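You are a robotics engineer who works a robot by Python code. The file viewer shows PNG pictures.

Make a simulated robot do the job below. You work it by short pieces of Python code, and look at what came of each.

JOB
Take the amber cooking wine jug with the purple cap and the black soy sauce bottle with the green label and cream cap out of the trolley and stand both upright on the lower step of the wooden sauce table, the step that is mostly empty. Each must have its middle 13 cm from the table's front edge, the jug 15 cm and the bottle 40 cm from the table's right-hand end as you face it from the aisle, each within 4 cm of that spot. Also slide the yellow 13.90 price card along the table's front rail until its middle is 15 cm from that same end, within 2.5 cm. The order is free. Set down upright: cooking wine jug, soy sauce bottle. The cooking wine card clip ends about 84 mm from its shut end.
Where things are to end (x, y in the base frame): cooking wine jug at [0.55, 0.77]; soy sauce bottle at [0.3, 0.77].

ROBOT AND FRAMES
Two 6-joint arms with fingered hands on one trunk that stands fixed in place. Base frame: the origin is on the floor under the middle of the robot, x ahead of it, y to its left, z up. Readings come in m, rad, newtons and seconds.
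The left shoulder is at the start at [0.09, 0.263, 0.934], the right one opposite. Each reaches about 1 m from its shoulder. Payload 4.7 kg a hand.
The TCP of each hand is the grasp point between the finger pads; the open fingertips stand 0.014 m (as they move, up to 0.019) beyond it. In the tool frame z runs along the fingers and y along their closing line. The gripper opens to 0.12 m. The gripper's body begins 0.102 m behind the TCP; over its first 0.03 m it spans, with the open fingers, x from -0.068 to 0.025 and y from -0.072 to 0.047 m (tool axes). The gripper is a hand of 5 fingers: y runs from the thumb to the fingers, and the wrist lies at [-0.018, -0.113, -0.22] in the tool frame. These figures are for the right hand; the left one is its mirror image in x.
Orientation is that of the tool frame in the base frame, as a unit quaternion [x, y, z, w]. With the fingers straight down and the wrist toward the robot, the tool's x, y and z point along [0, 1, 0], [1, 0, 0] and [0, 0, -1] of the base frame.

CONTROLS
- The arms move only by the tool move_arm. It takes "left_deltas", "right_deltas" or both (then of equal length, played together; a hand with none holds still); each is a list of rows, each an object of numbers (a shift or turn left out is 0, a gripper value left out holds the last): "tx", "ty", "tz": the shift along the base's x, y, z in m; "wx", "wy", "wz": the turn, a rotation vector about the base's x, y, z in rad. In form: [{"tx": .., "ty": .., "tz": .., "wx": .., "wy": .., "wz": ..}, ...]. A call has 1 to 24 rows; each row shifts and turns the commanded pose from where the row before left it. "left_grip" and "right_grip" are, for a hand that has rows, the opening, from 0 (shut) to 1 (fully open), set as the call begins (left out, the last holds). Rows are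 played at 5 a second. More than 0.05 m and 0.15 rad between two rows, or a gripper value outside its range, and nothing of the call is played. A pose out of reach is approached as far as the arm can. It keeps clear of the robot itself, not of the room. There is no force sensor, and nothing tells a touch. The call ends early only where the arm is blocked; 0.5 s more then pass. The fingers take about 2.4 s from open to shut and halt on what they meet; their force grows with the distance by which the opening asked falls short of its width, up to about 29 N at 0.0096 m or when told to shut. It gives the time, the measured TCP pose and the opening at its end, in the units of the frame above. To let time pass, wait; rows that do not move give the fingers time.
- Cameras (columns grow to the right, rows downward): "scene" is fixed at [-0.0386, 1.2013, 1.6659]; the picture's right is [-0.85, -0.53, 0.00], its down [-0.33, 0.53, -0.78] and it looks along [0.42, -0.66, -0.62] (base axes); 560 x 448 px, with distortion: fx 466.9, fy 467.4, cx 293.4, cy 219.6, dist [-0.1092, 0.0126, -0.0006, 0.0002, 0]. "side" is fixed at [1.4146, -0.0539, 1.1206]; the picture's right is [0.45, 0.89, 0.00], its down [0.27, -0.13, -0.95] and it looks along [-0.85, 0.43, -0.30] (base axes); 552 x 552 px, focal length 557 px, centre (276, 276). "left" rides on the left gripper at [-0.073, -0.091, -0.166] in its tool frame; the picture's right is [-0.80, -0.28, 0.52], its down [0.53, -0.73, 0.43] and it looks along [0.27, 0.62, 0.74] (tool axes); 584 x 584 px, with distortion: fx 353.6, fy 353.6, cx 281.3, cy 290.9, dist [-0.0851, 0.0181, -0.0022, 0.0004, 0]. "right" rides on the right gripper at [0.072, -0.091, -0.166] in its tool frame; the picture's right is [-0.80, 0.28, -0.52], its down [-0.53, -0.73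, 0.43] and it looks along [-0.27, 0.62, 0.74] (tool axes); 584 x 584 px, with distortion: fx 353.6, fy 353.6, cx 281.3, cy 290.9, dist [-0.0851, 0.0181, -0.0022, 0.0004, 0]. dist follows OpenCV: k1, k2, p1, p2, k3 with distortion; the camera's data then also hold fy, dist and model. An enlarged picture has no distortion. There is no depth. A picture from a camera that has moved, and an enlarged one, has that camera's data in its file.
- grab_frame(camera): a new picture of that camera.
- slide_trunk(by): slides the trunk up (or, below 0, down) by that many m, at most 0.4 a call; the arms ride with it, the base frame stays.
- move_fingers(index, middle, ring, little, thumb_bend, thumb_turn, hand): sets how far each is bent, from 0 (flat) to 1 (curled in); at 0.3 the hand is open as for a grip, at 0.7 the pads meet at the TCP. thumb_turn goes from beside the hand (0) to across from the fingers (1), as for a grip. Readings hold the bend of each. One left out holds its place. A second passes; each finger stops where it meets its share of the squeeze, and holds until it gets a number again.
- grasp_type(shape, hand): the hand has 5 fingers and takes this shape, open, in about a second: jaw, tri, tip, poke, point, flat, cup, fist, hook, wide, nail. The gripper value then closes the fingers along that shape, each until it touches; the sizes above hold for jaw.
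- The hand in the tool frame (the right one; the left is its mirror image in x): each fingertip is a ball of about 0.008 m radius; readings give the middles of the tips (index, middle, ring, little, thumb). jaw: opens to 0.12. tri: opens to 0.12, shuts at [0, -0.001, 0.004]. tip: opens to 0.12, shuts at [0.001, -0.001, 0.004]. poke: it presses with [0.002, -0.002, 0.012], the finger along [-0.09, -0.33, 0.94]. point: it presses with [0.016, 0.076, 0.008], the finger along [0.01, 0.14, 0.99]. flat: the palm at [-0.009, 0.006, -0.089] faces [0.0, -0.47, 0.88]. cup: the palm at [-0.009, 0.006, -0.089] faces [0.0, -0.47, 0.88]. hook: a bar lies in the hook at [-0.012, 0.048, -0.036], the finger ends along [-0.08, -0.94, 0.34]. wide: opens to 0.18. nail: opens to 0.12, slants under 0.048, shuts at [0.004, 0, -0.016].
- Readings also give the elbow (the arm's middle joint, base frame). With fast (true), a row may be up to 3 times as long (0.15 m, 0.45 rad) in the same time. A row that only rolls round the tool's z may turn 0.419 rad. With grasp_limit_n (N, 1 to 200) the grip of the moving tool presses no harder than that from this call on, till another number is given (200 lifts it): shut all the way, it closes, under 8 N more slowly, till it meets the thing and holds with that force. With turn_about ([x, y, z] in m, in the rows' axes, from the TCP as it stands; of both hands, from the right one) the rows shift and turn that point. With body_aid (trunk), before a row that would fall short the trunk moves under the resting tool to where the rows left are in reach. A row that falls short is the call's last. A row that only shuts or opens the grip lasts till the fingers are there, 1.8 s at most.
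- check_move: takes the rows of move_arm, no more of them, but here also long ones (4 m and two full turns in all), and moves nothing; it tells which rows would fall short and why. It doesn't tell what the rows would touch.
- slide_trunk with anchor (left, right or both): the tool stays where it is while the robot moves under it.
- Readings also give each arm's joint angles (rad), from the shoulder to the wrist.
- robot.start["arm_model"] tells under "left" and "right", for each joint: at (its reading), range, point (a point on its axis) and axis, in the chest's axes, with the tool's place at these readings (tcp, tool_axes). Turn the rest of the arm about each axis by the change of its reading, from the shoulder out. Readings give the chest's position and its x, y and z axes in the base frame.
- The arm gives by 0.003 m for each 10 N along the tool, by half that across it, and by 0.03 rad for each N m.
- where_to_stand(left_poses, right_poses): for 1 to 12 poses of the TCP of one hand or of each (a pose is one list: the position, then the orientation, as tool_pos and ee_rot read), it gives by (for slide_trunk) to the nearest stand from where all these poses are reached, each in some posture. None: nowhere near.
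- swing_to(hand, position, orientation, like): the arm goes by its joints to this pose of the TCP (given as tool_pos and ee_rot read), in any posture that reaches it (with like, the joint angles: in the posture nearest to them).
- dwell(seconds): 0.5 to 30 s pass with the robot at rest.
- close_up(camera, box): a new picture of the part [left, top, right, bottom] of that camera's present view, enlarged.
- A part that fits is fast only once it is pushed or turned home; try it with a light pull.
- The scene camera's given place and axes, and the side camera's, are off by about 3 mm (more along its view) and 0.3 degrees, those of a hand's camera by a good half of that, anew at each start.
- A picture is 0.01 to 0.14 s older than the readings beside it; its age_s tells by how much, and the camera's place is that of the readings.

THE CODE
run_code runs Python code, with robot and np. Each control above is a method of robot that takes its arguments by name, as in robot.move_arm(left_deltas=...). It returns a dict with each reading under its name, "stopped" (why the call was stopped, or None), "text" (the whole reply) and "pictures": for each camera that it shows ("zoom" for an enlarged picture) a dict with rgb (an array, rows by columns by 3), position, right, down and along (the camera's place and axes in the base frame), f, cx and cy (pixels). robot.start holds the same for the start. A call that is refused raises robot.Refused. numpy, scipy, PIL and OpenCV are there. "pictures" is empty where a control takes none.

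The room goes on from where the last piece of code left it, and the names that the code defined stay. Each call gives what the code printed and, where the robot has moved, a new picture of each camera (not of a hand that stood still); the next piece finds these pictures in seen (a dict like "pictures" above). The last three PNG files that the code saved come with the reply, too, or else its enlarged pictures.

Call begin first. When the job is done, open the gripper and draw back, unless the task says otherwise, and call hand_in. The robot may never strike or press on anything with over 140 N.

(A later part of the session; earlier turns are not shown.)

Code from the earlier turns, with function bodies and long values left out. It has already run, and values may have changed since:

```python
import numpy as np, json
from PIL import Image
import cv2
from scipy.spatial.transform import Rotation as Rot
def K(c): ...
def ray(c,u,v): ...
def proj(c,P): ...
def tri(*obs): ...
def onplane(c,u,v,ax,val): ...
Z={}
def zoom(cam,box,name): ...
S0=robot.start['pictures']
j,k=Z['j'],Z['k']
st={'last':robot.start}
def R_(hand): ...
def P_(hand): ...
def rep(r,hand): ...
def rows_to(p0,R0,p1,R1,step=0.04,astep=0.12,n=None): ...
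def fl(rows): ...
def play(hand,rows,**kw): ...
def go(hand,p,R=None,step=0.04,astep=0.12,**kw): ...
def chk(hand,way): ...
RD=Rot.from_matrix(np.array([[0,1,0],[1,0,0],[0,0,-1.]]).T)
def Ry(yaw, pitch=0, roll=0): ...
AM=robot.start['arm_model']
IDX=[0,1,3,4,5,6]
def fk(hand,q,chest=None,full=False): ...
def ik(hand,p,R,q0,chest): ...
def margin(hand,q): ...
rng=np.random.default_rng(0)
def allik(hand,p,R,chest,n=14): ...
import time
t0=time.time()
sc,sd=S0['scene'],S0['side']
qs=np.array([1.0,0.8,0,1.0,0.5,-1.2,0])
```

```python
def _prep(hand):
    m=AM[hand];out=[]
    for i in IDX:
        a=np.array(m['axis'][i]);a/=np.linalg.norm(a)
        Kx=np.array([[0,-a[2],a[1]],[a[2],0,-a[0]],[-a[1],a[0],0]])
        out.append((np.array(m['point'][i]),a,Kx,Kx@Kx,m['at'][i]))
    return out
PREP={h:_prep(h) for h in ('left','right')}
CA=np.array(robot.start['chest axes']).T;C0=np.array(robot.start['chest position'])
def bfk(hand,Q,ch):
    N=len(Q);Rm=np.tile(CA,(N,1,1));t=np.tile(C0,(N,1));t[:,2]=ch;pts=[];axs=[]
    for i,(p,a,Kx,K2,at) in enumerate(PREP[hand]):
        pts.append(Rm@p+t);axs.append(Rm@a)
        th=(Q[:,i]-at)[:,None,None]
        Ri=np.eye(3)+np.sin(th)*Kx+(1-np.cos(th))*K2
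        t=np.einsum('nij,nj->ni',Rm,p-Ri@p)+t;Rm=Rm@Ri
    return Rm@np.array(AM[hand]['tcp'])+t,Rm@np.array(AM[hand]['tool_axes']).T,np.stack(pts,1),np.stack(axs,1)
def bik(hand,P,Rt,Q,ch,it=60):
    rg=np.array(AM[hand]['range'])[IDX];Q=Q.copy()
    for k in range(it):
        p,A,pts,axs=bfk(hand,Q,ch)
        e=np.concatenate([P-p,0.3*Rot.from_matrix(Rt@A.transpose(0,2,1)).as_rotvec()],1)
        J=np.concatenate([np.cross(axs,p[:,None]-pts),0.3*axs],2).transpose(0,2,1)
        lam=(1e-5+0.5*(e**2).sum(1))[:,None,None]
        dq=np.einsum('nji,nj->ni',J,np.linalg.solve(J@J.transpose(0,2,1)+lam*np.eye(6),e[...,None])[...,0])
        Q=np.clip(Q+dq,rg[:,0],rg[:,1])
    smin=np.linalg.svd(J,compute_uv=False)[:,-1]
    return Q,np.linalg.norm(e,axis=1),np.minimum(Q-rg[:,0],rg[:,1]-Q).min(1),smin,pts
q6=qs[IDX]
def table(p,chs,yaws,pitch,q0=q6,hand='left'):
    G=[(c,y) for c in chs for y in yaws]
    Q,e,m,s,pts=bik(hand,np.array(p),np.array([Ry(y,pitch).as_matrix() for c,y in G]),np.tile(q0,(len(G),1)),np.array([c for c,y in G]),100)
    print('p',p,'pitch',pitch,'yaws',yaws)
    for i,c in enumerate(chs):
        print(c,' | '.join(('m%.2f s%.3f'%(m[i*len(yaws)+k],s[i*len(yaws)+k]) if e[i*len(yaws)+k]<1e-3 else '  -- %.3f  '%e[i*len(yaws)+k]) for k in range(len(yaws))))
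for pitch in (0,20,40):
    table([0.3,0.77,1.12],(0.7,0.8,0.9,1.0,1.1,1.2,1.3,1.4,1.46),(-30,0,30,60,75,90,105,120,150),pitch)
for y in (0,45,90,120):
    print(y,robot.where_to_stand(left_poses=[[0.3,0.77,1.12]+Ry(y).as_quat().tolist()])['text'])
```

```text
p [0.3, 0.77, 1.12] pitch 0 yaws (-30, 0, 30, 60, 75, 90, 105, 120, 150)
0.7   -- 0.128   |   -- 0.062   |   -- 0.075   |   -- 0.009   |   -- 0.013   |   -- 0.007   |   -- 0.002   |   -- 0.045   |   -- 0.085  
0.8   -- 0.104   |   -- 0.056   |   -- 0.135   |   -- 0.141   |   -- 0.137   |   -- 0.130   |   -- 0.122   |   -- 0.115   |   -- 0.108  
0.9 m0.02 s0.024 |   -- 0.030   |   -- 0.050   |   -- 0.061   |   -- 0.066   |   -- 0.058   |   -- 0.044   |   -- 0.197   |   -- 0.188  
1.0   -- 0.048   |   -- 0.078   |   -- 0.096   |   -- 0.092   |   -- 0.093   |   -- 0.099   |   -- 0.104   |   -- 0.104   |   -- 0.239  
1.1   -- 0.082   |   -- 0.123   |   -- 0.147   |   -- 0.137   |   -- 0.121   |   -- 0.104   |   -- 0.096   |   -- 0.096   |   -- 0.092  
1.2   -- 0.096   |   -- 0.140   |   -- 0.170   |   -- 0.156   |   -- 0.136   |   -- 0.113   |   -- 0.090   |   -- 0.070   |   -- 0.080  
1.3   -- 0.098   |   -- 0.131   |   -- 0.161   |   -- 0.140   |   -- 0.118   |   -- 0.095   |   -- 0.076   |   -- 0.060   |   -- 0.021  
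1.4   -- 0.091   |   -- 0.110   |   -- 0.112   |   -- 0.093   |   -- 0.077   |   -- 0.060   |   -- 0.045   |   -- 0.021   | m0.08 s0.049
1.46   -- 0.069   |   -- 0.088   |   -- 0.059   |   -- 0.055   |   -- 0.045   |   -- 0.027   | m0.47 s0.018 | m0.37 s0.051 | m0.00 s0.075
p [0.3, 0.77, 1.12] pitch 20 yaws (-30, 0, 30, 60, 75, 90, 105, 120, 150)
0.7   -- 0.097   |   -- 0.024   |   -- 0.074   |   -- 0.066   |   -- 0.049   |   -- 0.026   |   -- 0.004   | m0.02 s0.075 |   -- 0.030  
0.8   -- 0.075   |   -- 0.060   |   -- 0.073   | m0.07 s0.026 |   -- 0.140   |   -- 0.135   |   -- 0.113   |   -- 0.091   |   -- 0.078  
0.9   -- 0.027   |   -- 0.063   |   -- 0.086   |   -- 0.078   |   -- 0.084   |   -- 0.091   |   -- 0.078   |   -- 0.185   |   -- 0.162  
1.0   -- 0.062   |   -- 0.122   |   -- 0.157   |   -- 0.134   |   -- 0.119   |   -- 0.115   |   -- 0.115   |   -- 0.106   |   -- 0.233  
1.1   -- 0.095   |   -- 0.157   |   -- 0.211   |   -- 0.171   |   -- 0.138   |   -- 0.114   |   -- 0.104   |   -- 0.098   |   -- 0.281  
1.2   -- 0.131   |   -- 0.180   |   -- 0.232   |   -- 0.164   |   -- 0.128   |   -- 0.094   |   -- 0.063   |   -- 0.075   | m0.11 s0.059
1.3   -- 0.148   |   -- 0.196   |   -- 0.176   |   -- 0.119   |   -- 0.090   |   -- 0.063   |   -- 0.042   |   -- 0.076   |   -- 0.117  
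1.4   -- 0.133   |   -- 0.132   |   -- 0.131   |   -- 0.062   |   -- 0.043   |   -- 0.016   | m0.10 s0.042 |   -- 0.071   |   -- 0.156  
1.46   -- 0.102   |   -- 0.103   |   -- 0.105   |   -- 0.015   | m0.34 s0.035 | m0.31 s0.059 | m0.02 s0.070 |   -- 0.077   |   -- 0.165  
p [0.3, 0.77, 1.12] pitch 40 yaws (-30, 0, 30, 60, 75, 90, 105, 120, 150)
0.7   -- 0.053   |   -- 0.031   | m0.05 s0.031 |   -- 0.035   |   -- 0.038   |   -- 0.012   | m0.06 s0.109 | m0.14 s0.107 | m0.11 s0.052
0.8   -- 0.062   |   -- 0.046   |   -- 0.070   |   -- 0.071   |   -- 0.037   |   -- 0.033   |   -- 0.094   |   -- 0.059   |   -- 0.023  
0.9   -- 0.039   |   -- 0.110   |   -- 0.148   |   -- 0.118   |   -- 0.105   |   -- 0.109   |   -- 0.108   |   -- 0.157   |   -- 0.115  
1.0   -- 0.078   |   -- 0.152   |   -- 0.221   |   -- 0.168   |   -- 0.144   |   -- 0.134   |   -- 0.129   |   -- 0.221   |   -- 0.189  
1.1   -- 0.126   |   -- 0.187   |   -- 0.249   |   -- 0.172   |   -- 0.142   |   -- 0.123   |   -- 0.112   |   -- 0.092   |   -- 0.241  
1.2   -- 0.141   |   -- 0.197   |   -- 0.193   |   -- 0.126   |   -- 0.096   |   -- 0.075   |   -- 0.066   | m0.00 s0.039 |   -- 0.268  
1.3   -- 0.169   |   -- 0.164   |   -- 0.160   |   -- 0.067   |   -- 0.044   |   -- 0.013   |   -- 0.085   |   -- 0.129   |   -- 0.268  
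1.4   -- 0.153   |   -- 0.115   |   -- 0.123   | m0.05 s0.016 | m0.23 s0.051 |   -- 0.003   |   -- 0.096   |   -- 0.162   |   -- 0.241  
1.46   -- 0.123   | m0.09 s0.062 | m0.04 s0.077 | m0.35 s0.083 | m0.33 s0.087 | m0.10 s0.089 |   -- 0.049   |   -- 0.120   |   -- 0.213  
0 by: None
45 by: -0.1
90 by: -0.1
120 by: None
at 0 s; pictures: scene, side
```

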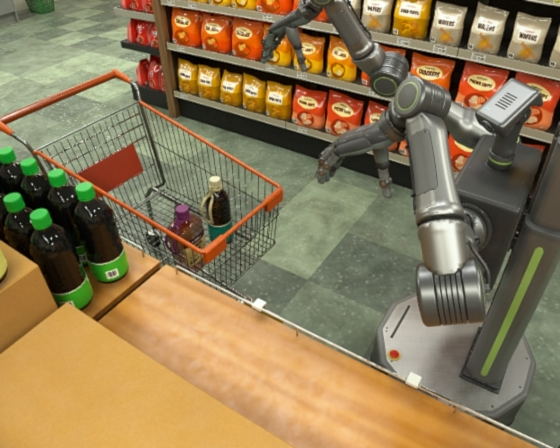

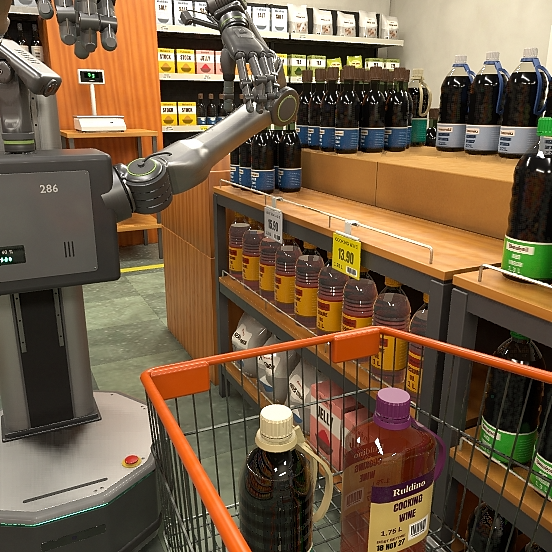

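```python
def table(p,chs,yaws,pitch,roll=0,q0=q6,hand='left'):
    G=[(c,y) for c in chs for y in yaws]
    Q,e,m,s,pts=bik(hand,np.array(p),np.array([Ry(y,pitch,roll).as_matrix() for c,y in G]),np.tile(q0,(len(G),1)),np.array([c for c,y in G]),100)
    print('p',p,'pitch',pitch,'roll',roll,'yaws',yaws)
    for i,c in enumerate(chs):
        print(c,' | '.join(('m%.2f s%.3f'%(m[i*len(yaws)+k],s[i*len(yaws)+k]) if e[i*len(yaws)+k]<1e-3 else '  -- %.3f  '%e[i*len(yaws)+k]) for k in range(len(yaws))))
for roll in (0,10,20,30):
    table([0.3,0.77,1.11],(1.35,1.4,1.45),(45,60,75,90,105,120,135),0,roll)
    table([0.3,0.77,1.17],(1.4,1.45),(45,60,75,90,105,120,135),0,roll)
    table([0.909,0.203,0.76],(0.92,1.0,1.1),(-20,0,20,40),0,roll)
```

```text
p [0.3, 0.77, 1.11] pitch 0 roll 0 yaws (45, 60, 75, 90, 105, 120, 135)
1.35   -- 0.131   |   -- 0.113   |   -- 0.094   |   -- 0.076   |   -- 0.061   |   -- 0.043   |   -- 0.024  
1.4   -- 0.097   |   -- 0.087   |   -- 0.073   |   -- 0.056   |   -- 0.040   |   -- 0.017   | m0.30 s0.033
1.45   -- 0.057   |   -- 0.055   |   -- 0.045   |   -- 0.027   | m0.47 s0.018 | m0.37 s0.051 | m0.15 s0.065
p [0.3, 0.77, 1.17] pitch 0 roll 0 yaws (45, 60, 75, 90, 105, 120, 135)
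1.4   -- 0.136   |   -- 0.118   |   -- 0.097   |   -- 0.079   |   -- 0.064   |   -- 0.046   |   -- 0.028  
1.45   -- 0.105   |   -- 0.093   |   -- 0.077   |   -- 0.060   |   -- 0.045   |   -- 0.021   | m0.38 s0.021
p [0.909, 0.203, 0.76] pitch 0 roll 0 yaws (-20, 0, 20, 40)
0.92 m0.58 s0.080 | m0.52 s0.093 | m0.45 s0.089 | m0.40 s0.067
1.0 m0.68 s0.080 | m0.62 s0.094 | m0.56 s0.091 | m0.50 s0.067
1.1 m0.64 s0.067 | m0.58 s0.083 | m0.53 s0.079 | m0.49 s0.050
p [0.3, 0.77, 1.11] pitch 0 roll 10 yaws (45, 60, 75, 90, 105, 120, 135)
1.35   -- 0.107   |   -- 0.089   |   -- 0.071   |   -- 0.053   |   -- 0.038   |   -- 0.018   | m0.14 s0.030
1.4   -- 0.083   |   -- 0.068   |   -- 0.051   |   -- 0.034   |   -- 0.006   | m0.23 s0.042 | m0.02 s0.058
1.45   -- 0.051   |   -- 0.039   |   -- 0.020   | m0.57 s0.033 | m0.33 s0.056 | m0.12 s0.068 |   -- 0.008  
p [0.3, 0.77, 1.17] pitch 0 roll 10 yaws (45, 60, 75, 90, 105, 120, 135)
1.4   -- 0.113   |   -- 0.092   |   -- 0.074   |   -- 0.057   |   -- 0.041   |   -- 0.018   | m0.19 s0.020
1.45   -- 0.088   |   -- 0.074   |   -- 0.055   |   -- 0.037   |   -- 0.017   | m0.28 s0.033 | m0.04 s0.054
p [0.909, 0.203, 0.76] pitch 0 roll 10 yaws (-20, 0, 20, 40)
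0.92 m0.55 s0.093 | m0.50 s0.090 | m0.46 s0.068 |   -- 0.005  
1.0 m0.63 s0.094 | m0.57 s0.092 | m0.52 s0.069 |   -- 0.004  
1.1 m0.59 s0.084 | m0.53 s0.080 | m0.49 s0.052 |   -- 0.015  
p [0.3, 0.77, 1.11] pitch 0 roll 20 yaws (45, 60, 75, 90, 105, 120, 135)
1.35   -- 0.084   |   -- 0.067   |   -- 0.046   |   -- 0.025   | m0.31 s0.015 |   -- 0.013   |   -- 0.066  
1.4   -- 0.063   |   -- 0.044   |   -- 0.021   | m0.41 s0.029 | m0.10 s0.054 |   -- 0.031   |   -- 0.071  
1.45   -- 0.036   |   -- 0.005   | m0.51 s0.047 | m0.24 s0.064 | m0.05 s0.074 |   -- 0.035   |   -- 0.070  
p [0.3, 0.77, 1.17] pitch 0 roll 20 yaws (45, 60, 75, 90, 105, 120, 135)
1.4   -- 0.088   |   -- 0.070   |   -- 0.050   |   -- 0.029   |   -- 0.005   |   -- 0.007   |   -- 0.065  
1.45   -- 0.068   |   -- 0.049   |   -- 0.028   | m0.52 s0.011 | m0.12 s0.049 |   -- 0.028   |   -- 0.070  
p [0.909, 0.203, 0.76] pitch 0 roll 20 yaws (-20, 0, 20, 40)
0.92 m0.54 s0.104 | m0.50 s0.085 | m0.44 s0.038 |   -- 0.037  
1.0 m0.57 s0.105 | m0.51 s0.085 | m0.43 s0.036 |   -- 0.027  
1.1 m0.53 s0.095 | m0.48 s0.071 |   -- 0.007   |   -- 0.036  
p [0.3, 0.77, 1.11] pitch 0 roll 30 yaws (45, 60, 75, 90, 105, 120, 135)
1.35   -- 0.062   |   -- 0.039   |   -- 0.012   | m0.07 s0.041 |   -- 0.061   |   -- 0.102   |   -- 0.125  
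1.4   -- 0.038   |   -- 0.009   | m0.25 s0.046 |   -- 0.004   |   -- 0.067   |   -- 0.104   |   -- 0.126  
1.45 m0.45 s0.027 | m0.42 s0.057 | m0.16 s0.071 |   -- 0.011   |   -- 0.064   |   -- 0.098   |   -- 0.120  
p [0.3, 0.77, 1.17] pitch 0 roll 30 yaws (45, 60, 75, 90, 105, 120, 135)
1.4   -- 0.065   |   -- 0.045   |   -- 0.018   | m0.10 s0.035 |   -- 0.059   |   -- 0.101   |   -- 0.124  
1.45   -- 0.043   |   -- 0.018   | m0.28 s0.039 | m0.00 s0.060 |   -- 0.066   |   -- 0.104   |   -- 0.126  
p [0.909, 0.203, 0.76] pitch 0 roll 30 yaws (-20, 0, 20, 40)
0.92 m0.54 s0.112 | m0.49 s0.077 |   -- 0.008   |   -- 0.098  
1.0 m0.51 s0.111 | m0.46 s0.075 |   -- 0.019   |   -- 0.104  
1.1 m0.47 s0.099 | m0.43 s0.056 |   -- 0.027   |   -- 0.060
at 0 s; pictures: none, as the robot has not moved
```

```python
r=robot.slide_trunk(by=0.4);rep(r,'left')
r=robot.slide_trunk(by=0.08);rep(r,'left')
ch=r['chest position'][2]
p=[0.55,0.45,1.30]
for pp in ([0.55,0.45,1.30],[0.6,0.45,1.35],[0.5,0.4,1.3]):
    Q,e,m,s,pts=bik('left',np.array(pp),Ry(0).as_matrix()[None],q6[None],ch,100);print(pp,Q,e,m,s,pts[0,2])
```

```text
t 5.6 stopped None left [0.285  0.4271 1.5143] [ 0.707  0.707 -0.001  0.   ] gap 0.1195 elbow [0.0105, 0.6376, 1.5243] chest z 1.3215
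t 7.1 stopped None left [0.2857 0.4284 1.5934] [ 0.707  0.707 -0.001  0.   ] gap 0.1195 elbow [0.0115, 0.6375, 1.6055] chest z 1.4011
[0.55, 0.45, 1.3] [[ 0.5904  1.2693  2.1508  1.2242 -1.7022  0.7088]] [0.] [0.3049] [0.077] [0.2431 0.6562 1.3346]
[0.6, 0.45, 1.35] [[ 0.8097  1.1212  1.9692  1.146  -1.8902  0.5825]] [0.] [0.117] [0.0993] [0.3184 0.6159 1.3312]
[0.5, 0.4, 1.3] [[ 0.6218  1.2629  2.3598  1.2734 -1.7972  0.9197]] [0.] [0.1535] [0.0647] [0.2506 0.6536 1.3378]
at 7 s; pictures: scene, right, left, side
```

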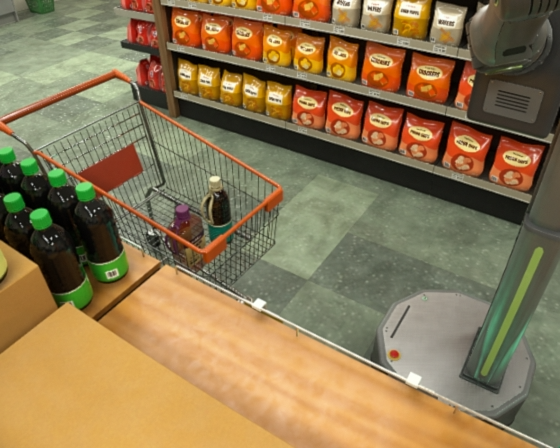

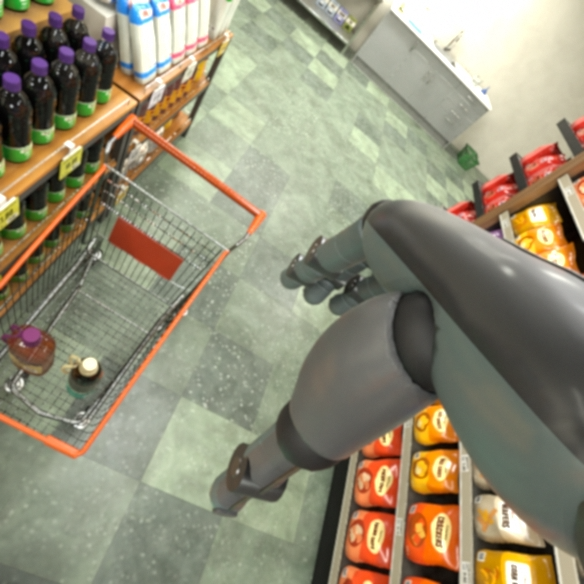

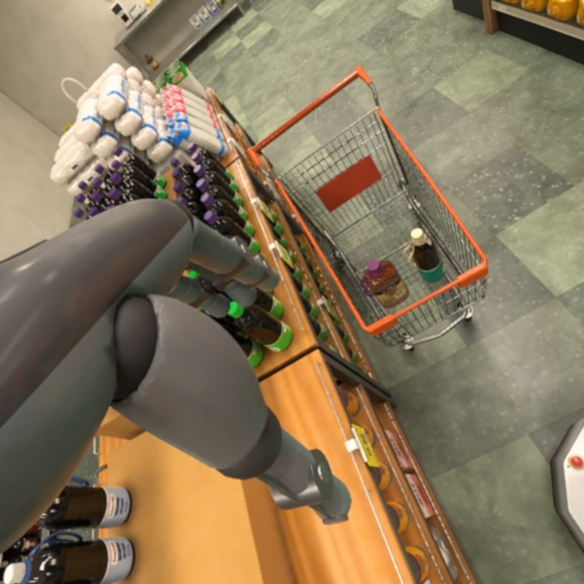

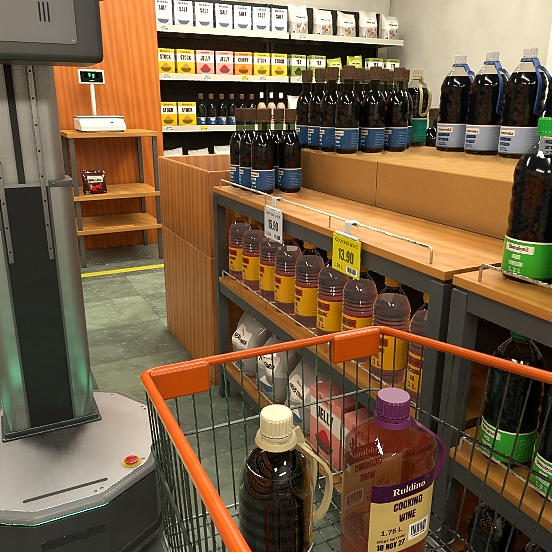

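```python
def q7(q): return [float(q[0]),float(q[1]),0.0,float(q[2]),float(q[3]),float(q[4]),float(q[5])]
pp=[0.58,0.48,1.25]
Q,e,m,s,pts=bik('left',np.array(pp),Ry(0).as_matrix()[None],q6[None],ch,100);print(Q,e,m)
try:
    r=robot.swing_to(hand='left',position=pp,orientation=RD.as_quat().tolist(),like=q7(Q[0]));rep(r,'left');print(r['left_joint angles'])
except robot.Refused as ex: print('refused',ex)
```

```text
[[ 0.4985  1.2042  2.0462  1.1188 -1.6115  0.5741]] [0.] [0.3956]
t 16.7 stopped None left [0.5808 0.4796 1.2504] [ 0.707  0.707 -0.002  0.001] gap 0.1196 elbow [0.2305, 0.653, 1.3026] chest z 1.401
[0.494, 1.225, 0.0, 2.068, 1.134, -1.604, 0.599]
at 17 s; pictures: scene, left, side
```

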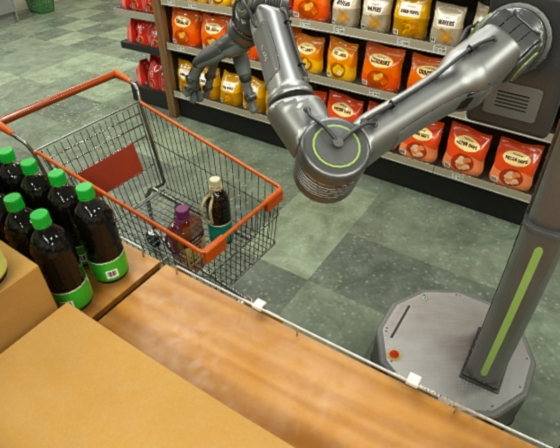

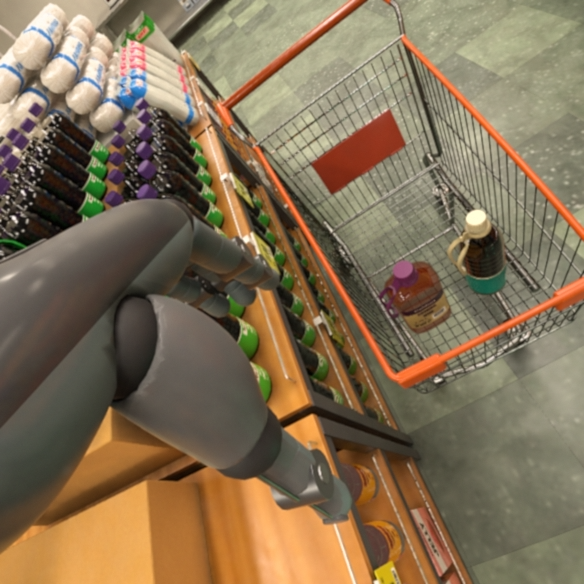

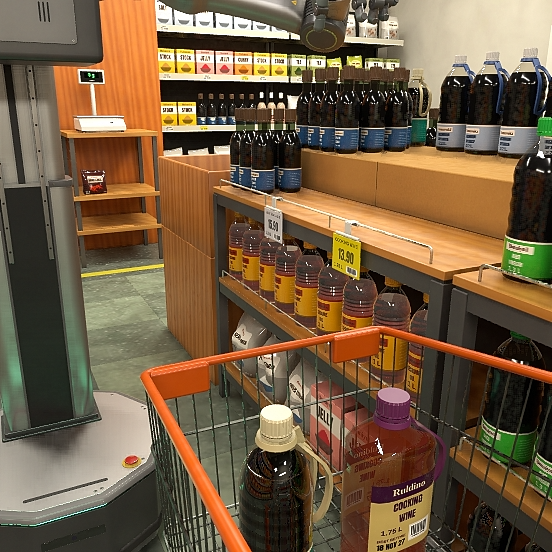

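```python
chk('left',[([0.50,0.58,1.05],RD),([0.4015,0.641,0.95],RD),([0.4015,0.641,0.865],RD),([0.55,0.641,0.865],RD),([0.55,0.641,0.95],RD)])
r=go('left',[0.50,0.58,1.05],RD)
for sh in ('tri','tip'):
    r=robot.grasp_type(shape=sh,hand='left');print(sh,r['left_bend'],r['left_fingertips'])
    for g in (0.5,0.3,0.18):
        r=robot.move_arm(left_deltas=[{}],left_grip=g);print(sh,g,r['left_finger_gap'],r['left_bend'],r['left_fingertips'])
st['last']=r
```

```text
every row is in reach
left fingertips at the last pose, as now bent (base frame): [[0.617, 0.634, 0.946], [0.617, 0.654, 0.945], [0.618, 0.674, 0.95], [0.616, 0.692, 0.972], [0.48, 0.641, 0.946]]
t 18.6 stopped None left [0.4991 0.5801 1.0499] [ 0.707  0.707  0.002 -0.002] gap 0.1196 elbow [0.0652, 0.6827, 1.2889] chest z 1.3994
tri [0.31, 0.3, 0.93, 0.92, 0.31, 0.97] [[-0.0102, 0.0686, 0.0042], [0.0102, 0.0681, 0.0049], [0.0306, -0.0083, -0.0635], [0.043, -0.0112, -0.0668], [0.0001, -0.069, 0.0021]]
tri 0.5 0.0601 [0.5, 0.5, 0.95, 0.96, 0.5, 1.0] [[-0.0102, 0.0378, 0.0045], [0.0104, 0.0372, 0.0055], [0.0295, -0.0083, -0.0647], [0.0431, -0.0098, -0.0746], [0.0001, -0.0402, 0.0035]]
tri 0.3 0.0339 [0.58, 0.58, 0.95, 0.96, 0.59, 1.0] [[-0.0099, 0.0265, 0.0049], [0.0102, 0.0257, 0.0054], [0.0299, -0.0089, -0.0662], [0.0431, -0.0098, -0.0746], [-0.0001, -0.0264, 0.005]]
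tri 0.18 0.0196 [0.63, 0.63, 0.95, 0.96, 0.63, 1.0] [[-0.0094, 0.0179, 0.0047], [0.0104, 0.0188, 0.0053], [0.0299, -0.0089, -0.0662], [0.0431, -0.0098, -0.0746], [-0.0004, -0.0189, 0.0027]]
tip [0.31, 0.91, 0.95, 0.96, 0.34, 0.98] [[-0.0008, 0.0665, 0.0036], [0.011, -0.0035, -0.0532], [0.0299, -0.0089, -0.0662], [0.0429, -0.0091, -0.0728], [-0.0002, -0.0679, 0.0027]]
tip 0.5 0.0593 [0.5, 0.93, 0.95, 0.96, 0.49, 1.0] [[0.0, 0.0383, 0.0056], [0.0098, -0.0045, -0.0559], [0.0304, -0.0084, -0.0647], [0.0429, -0.0091, -0.0728], [0.0005, -0.0395, 0.0034]]
tip 0.3 0.0339 [0.58, 0.93, 0.95, 0.96, 0.58, 1.0] [[0.0001, 0.0257, 0.0051], [0.0098, -0.0045, -0.0559], [0.0303, -0.0079, -0.0656], [0.0429, -0.0091, -0.0728], [0.0, -0.0271, 0.0033]]
tip 0.18 0.0191 [0.63, 0.93, 0.95, 0.96, 0.64, 1.0] [[-0.0011, 0.0181, 0.0054], [0.0099, -0.0053, -0.0548], [0.0299, -0.0089, -0.0655], [0.043, -0.0097, -0.0751], [0.0, -0.0189, 0.0031]]
at 30 s; pictures: scene, left, side
```

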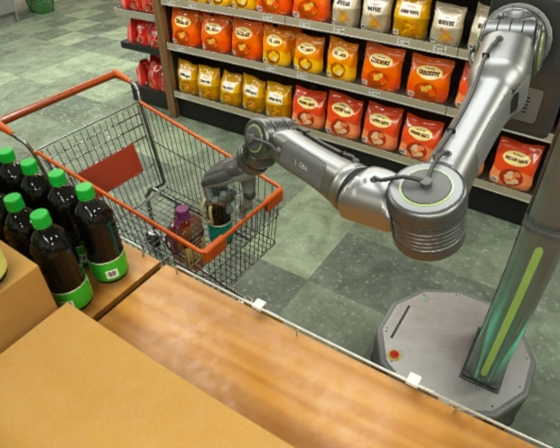

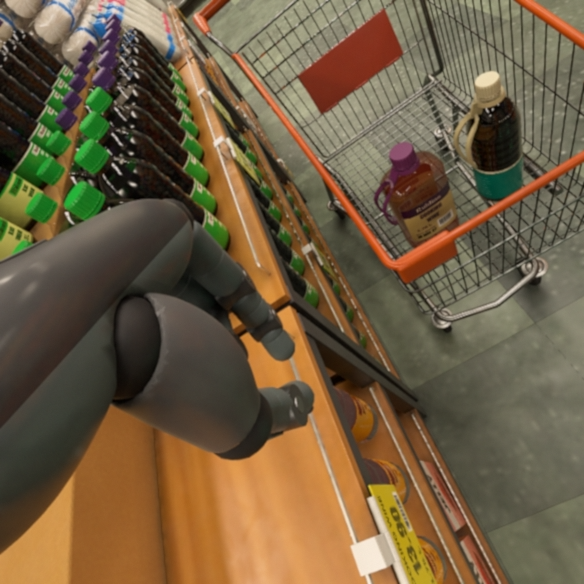

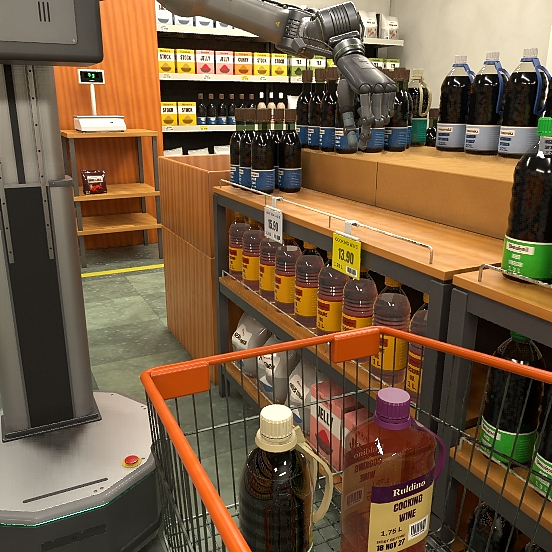

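```python
r=go('left',[0.4015,0.640,0.95],RD,left_grip=0.42)
r=go('left',[0.4015,0.640,0.905],RD,step=0.02)
from PIL import ImageDraw
def tips(hand='left'):
    r=st['last'];return P_(hand)+R_(hand).apply(np.array(r[hand+'_fingertips']))
def zat(cam,P,half,name,marks=None):
    c=robot.grab_frame(camera=cam)['pictures'][cam];u,v=proj(c,P)[0];H,W=c['rgb'].shape[:2]
    u=min(max(u,half),W-half);v=min(max(v,half),H-half)
    c=zoom(cam,[int(u-half),int(v-half),int(u+half),int(v+half)],name)
    if marks is not None:
        im=Image.fromarray(c['rgb']);d=ImageDraw.Draw(im)
        for a,b in proj(c,marks): d.line([a-5,b,a+5,b],fill=(255,0,0));d.line([a,b-5,a,b+5],fill=(255,0,0))
        im.save(name+'.png')
    return c
clip=np.array([[0.4137,0.6353,0.8671],[0.3902,0.6355,0.8675],[0.413,0.6595,0.8676],[0.3894,0.6599,0.8676]])
mk=np.vstack([clip,tips()[[0,4]]])
zat('left',[0.4015,0.645,0.875],80,'m',mk);zat('side',[0.4015,0.645,0.875],45,'n',mk);zat('scene',[0.4015,0.645,0.875],45,'o',mk)
```

```text
t 31.1 stopped None left [0.4007 0.6396 0.9496] [0.707 0.707 0.001 0.   ] gap 0.0481 elbow [-0.0191, 0.6731, 1.2994] chest z 1.4001
t 32.3 stopped None left [0.402  0.6393 0.9058] [ 0.708  0.707 -0.001 -0.002] gap 0.0481 elbow [-0.0254, 0.6531, 1.2388] chest z 1.4001
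at 32 s; pictures: scene, left, side, m.png, n.png, o.png
```

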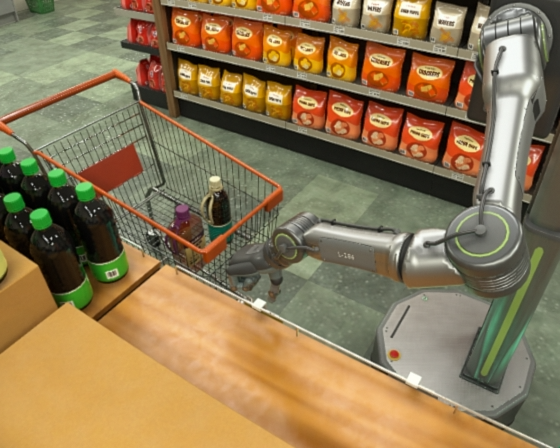

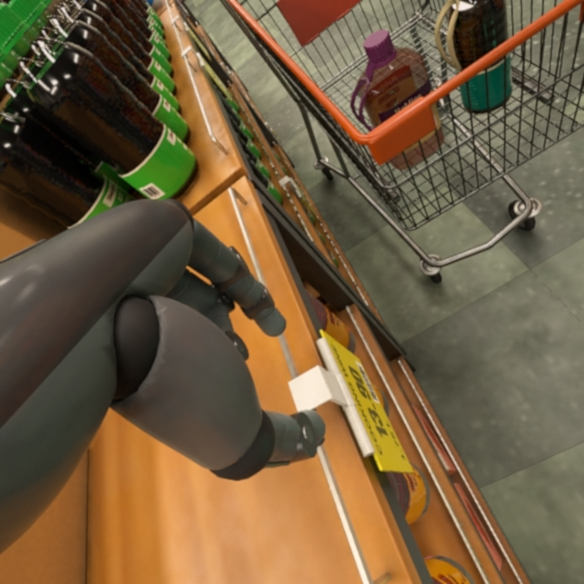

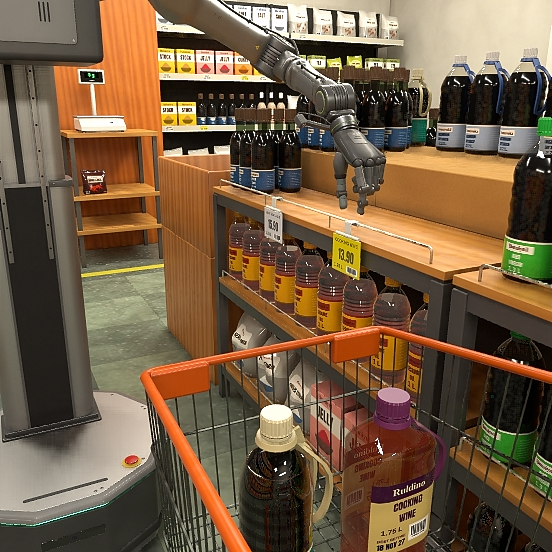

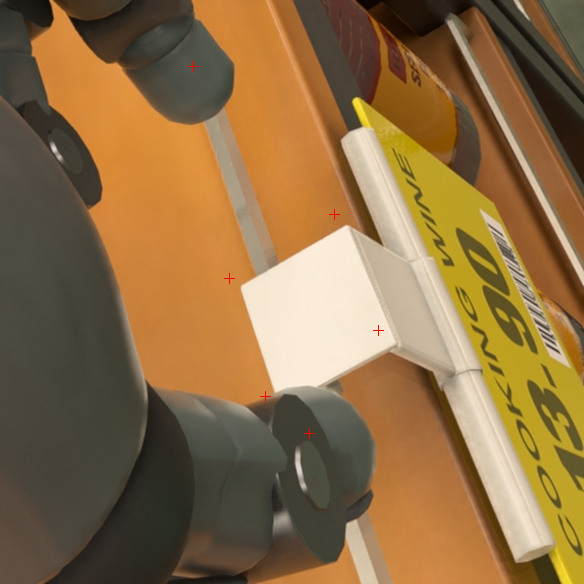

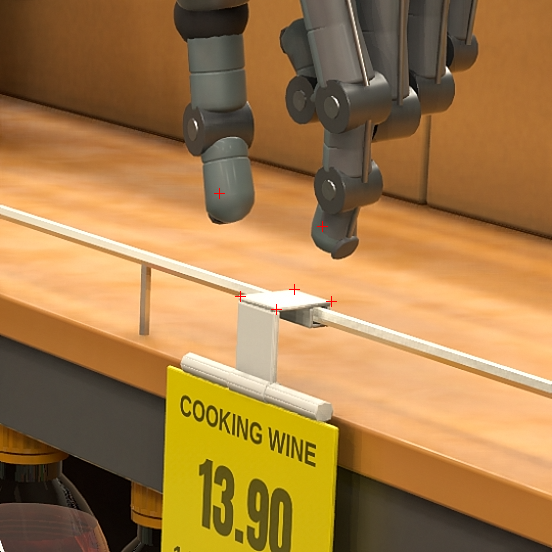

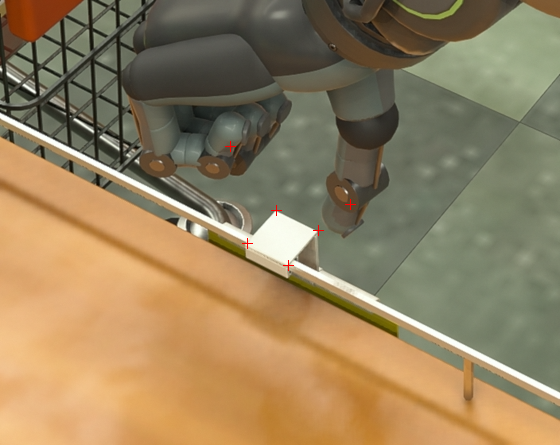

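```python
print('thumb seen',tri((Z['n'],229,198),(Z['o'],343,216)),'read',tips()[4])
print('front +x by left cam',onplane(Z['m'],349,226,2,0.8675),onplane(Z['m'],241,288,2,0.8675),onplane(Z['m'],394,345,2,0.8675))
r=go('left',[0.400,0.6355,0.885],RD,step=0.01)
r=go('left',[0.400,0.6355,0.866],RD,step=0.007)
r=robot.move_arm(left_deltas=[{}],left_grip=0.0,grasp_limit_n=10);rep(r,'left')
r=robot.dwell(seconds=0.6);rep(r,'left');print(tips()[[0,4]])
zat('left',[0.4015,0.645,0.865],80,'m');zat('side',[0.4015,0.645,0.865],45,'n');zat('scene',[0.4015,0.645,0.865],45,'o')
```

```text
thumb seen (array([0.3683, 0.6444, 0.8993]), [0.0007, 0.0007]) read [0.3682 0.6395 0.9016]
front +x by left cam [0.4101 0.6334 0.8675] [0.4101 0.6579 0.8675] [0.3866 0.6339 0.8675]
t 33.3 stopped None left [0.3995 0.6352 0.8857] [ 0.708  0.707  0.    -0.001] gap 0.0481 elbow [-0.0275, 0.6447, 1.2174] chest z 1.4001
t 34.4 stopped None left [0.401  0.6368 0.8652] [ 0.705  0.709 -0.002  0.004] gap 0.0481 elbow [-0.025, 0.6299, 1.196] chest z 1.4001
t 36.3 stopped None left [0.4009 0.6369 0.8646] [ 0.705  0.709 -0.002  0.004] gap 0.0194 elbow [-0.0246, 0.6293, 1.1951] chest z 1.4001
t 36.9 stopped None left [0.4012 0.6367 0.8647] [ 0.705  0.709 -0.002  0.004] gap 0.0176 elbow [-0.0246, 0.6293, 1.1951] chest z 1.4001
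[[0.4191 0.6366 0.8602]
 [0.3824 0.6376 0.8614]]
at 37 s; pictures: scene, left, side, m.png, n.png, o.png
```

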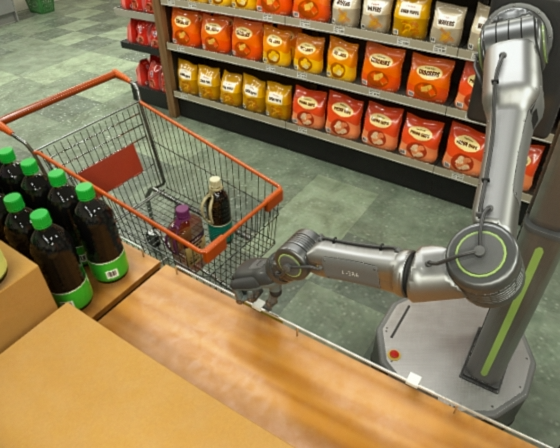

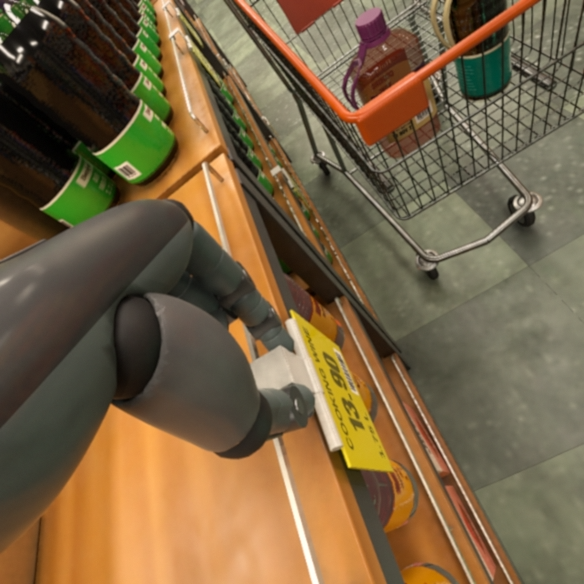

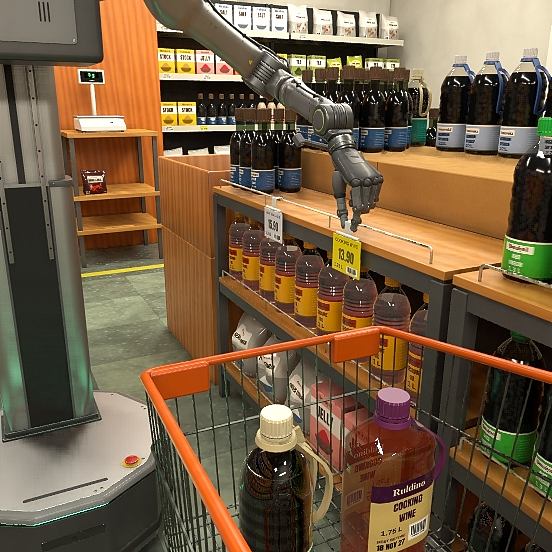

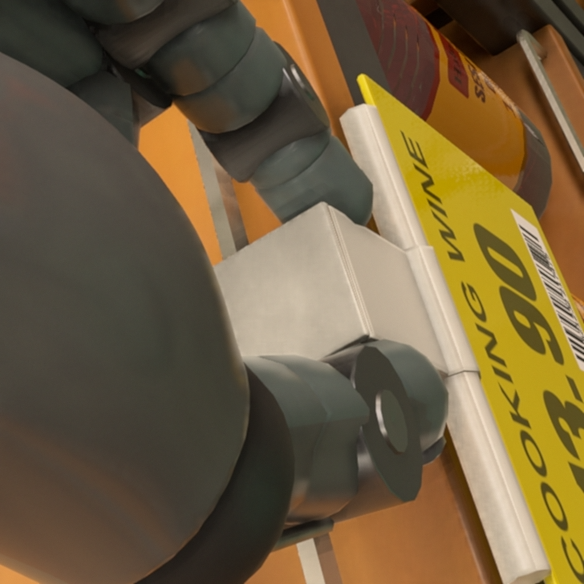

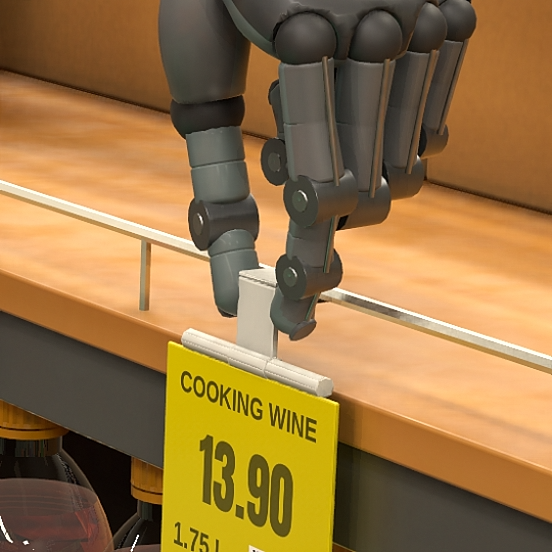

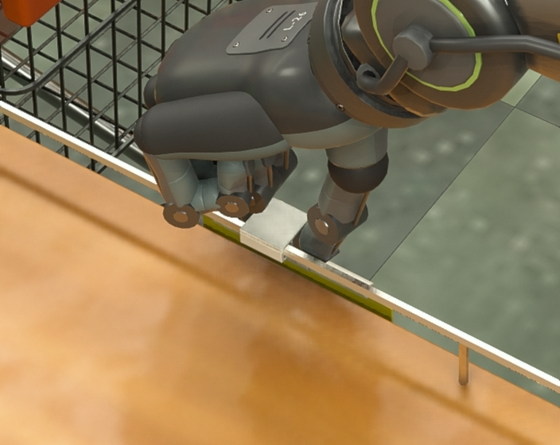

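```python
r=play('left',[dict(tx=0.005)]*10);print(tips()[[0,4]])
zat('left',P_('left'),80,'m');zat('side',P_('left'),45,'n')
```

```text
t 39.5 stopped None left [0.4512 0.6374 0.8657] [ 0.706  0.709 -0.002  0.003] gap 0.017 elbow [0.0141, 0.622, 1.1688] chest z 1.4001
[[0.4681 0.6367 0.862 ]
 [0.4329 0.6379 0.8617]]
at 40 s; pictures: scene, left, side, m.png, n.png
```

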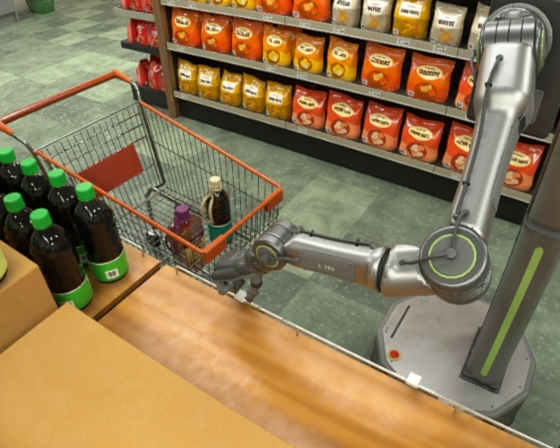

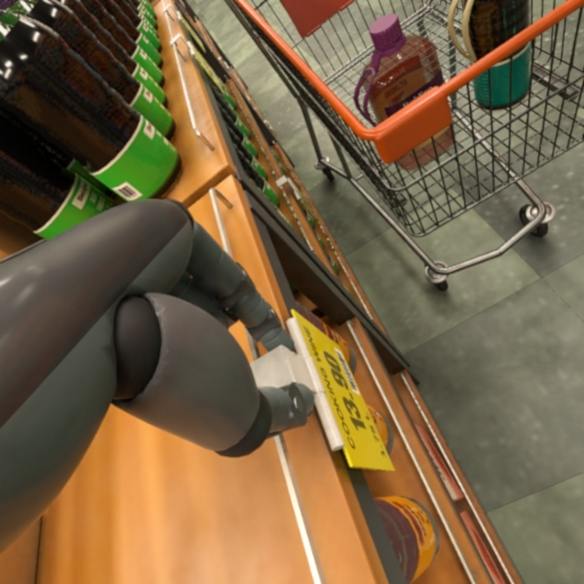

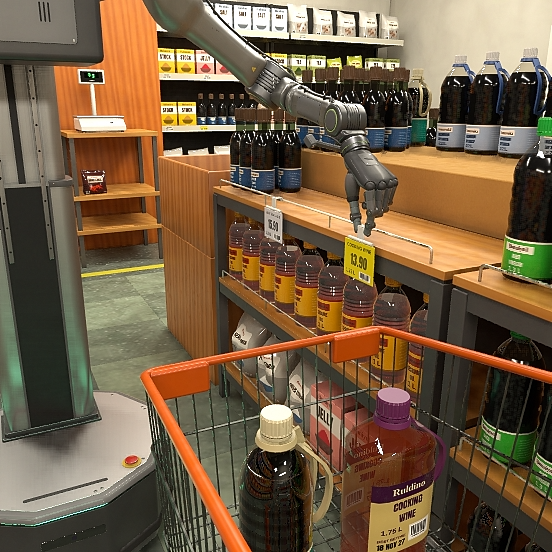

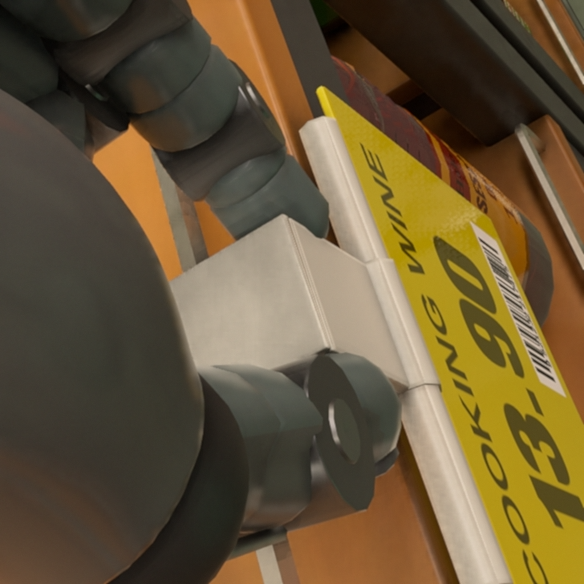

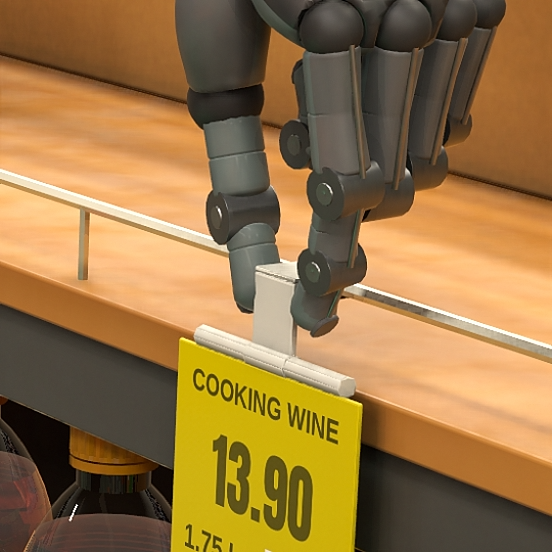

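```python
r=play('left',[dict(tx=0.0997/16)]*16);print(tips()[[0,4]])
r=robot.move_arm(left_deltas=[{}],left_grip=0.42);rep(r,'left')
r=play('left',[dict(tz=0.012)]*4+[dict(tz=0.03,ty=-0.01)]*4)
zat('scene',[0.62,0.645,0.86],55,'m');zat('side',[0.62,0.645,0.85],55,'n');zat('left',[0.6,0.645,0.86],110,'o')
```

```text
t 43.3 stopped None left [0.5488 0.6404 0.8639] [ 0.705  0.709 -0.002  0.002] gap 0.0177 elbow [0.1129, 0.5953, 1.1309] chest z 1.4005
[[0.5644 0.6403 0.86  ]
 [0.5316 0.6403 0.8611]]
t 45.0 stopped None left [0.5496 0.636  0.8642] [ 0.704  0.71  -0.002  0.004] gap 0.0528 elbow [0.1111, 0.5956, 1.1302] chest z 1.4013
t 47.3 stopped None left [0.5507 0.5962 1.0317] [ 0.704  0.71  -0.002  0.004] gap 0.0528 elbow [0.108, 0.6609, 1.2315] chest z 1.4013
at 47 s; pictures: scene, left, side, m.png, n.png, o.png
```

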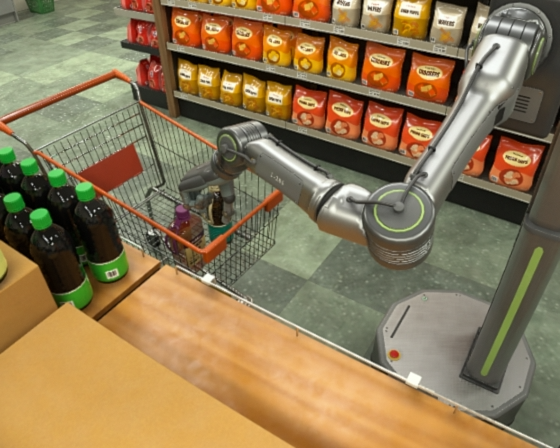

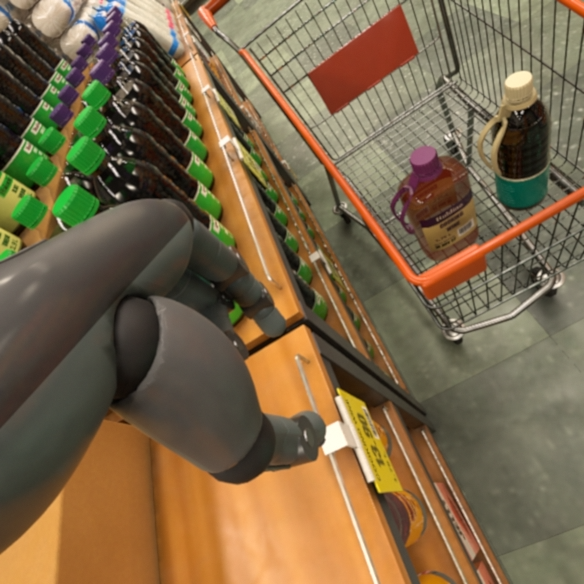

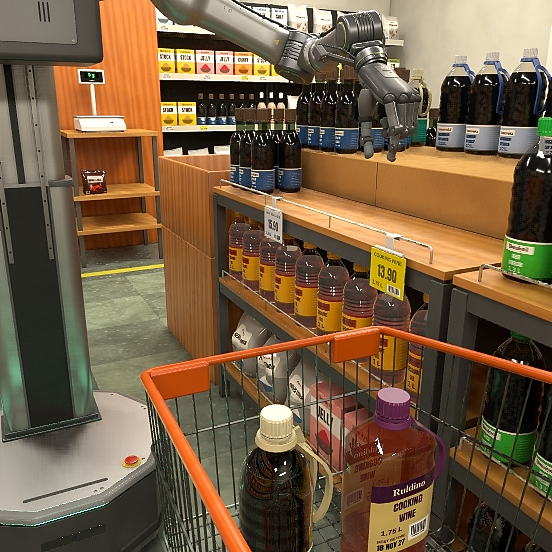

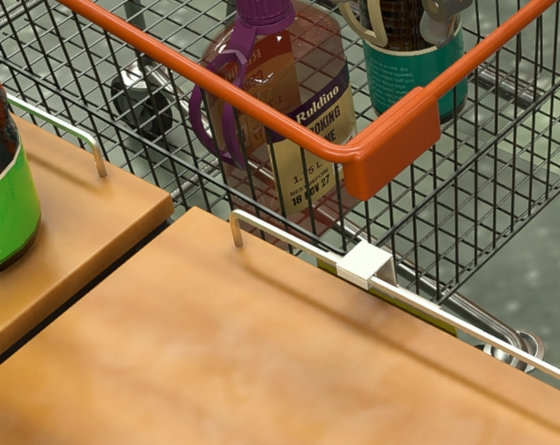

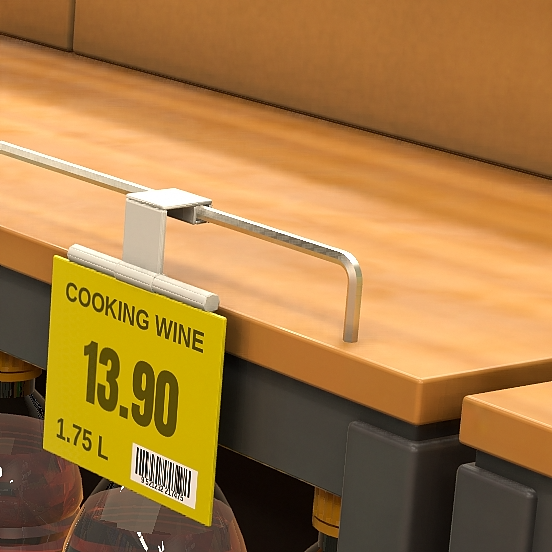

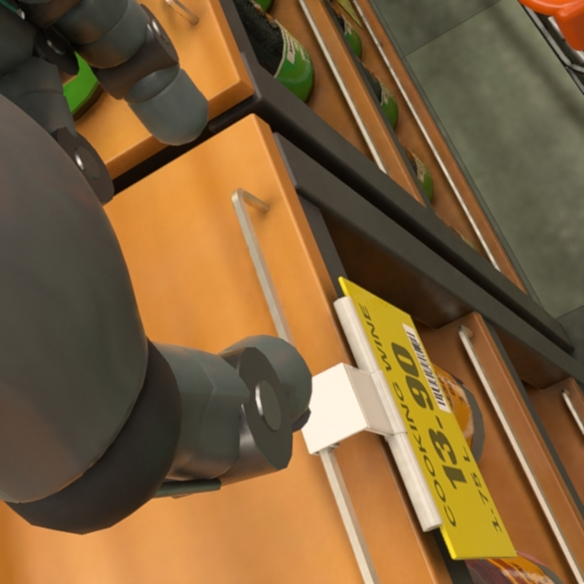

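```python
m,n,o=Z['m'],Z['n'],Z['o']
a=tri((m,363,239),(n,163,208),(o,342,363));b=tri((m,393,253),(n,126,196),(o,366,424));c=tri((m,193,206),(n,420,379),(o,253,113))
print(a,b,c,'card from end',c[0][0]-(a[0][0]+b[0][0])/2)
print('by left cam only',onplane(o,342,363,2,0.869),onplane(o,366,424,2,0.869),onplane(o,253,113,2,0.833))
def cyl(cx,cy,z,r,n=24):
    t=np.linspace(0,2*np.pi,n,endpoint=False);return np.stack([cx+r*np.cos(t),cy+r*np.sin(t),np.full(n,z)],1)
def overlay(c,sets,name):
    im=Image.fromarray(c['rgb']);d=ImageDraw.Draw(im)
    for S,col in sets:
        for a,b in proj(c,S): d.ellipse([a-1,b-1,a+1,b+1],fill=col)
    im.save(name+'.png')
c=zoom('left',[380,55,580,275],'p')
overlay(c,[(cyl(0.909,0.201,0.778,0.019),'red'),(cyl(0.909,0.201,0.50,0.047),'red'),(cyl(0.909,0.201,0.48,0.047),'yellow'),(cyl(0.909,0.370,0.759,0.022),'red')],'p')
overlay(Z['d'],[(cyl(0.909,0.201,0.778,0.019),'red'),(cyl(0.909,0.201,0.50,0.047),'red'),(cyl(0.909,0.201,0.48,0.047),'yellow'),(cyl(0.909,0.370,0.759,0.022),'red')],'q')
```

```text
(array([0.5617, 0.6351, 0.8669]), [0.0017, 0.0002, 0.0019]) (array([0.5388, 0.6347, 0.8671]), [0.0016, 0.0002, 0.0017]) (array([0.7005, 0.644 , 0.8319]), [0.0025, 0.0012, 0.0021]) card from end 0.15021472510480371
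by left cam only [0.5593 0.6334 0.869 ] [0.5367 0.6333 0.869 ] [0.6981 0.6418 0.833 ]
at 47 s; pictures: p.png, q.png
```

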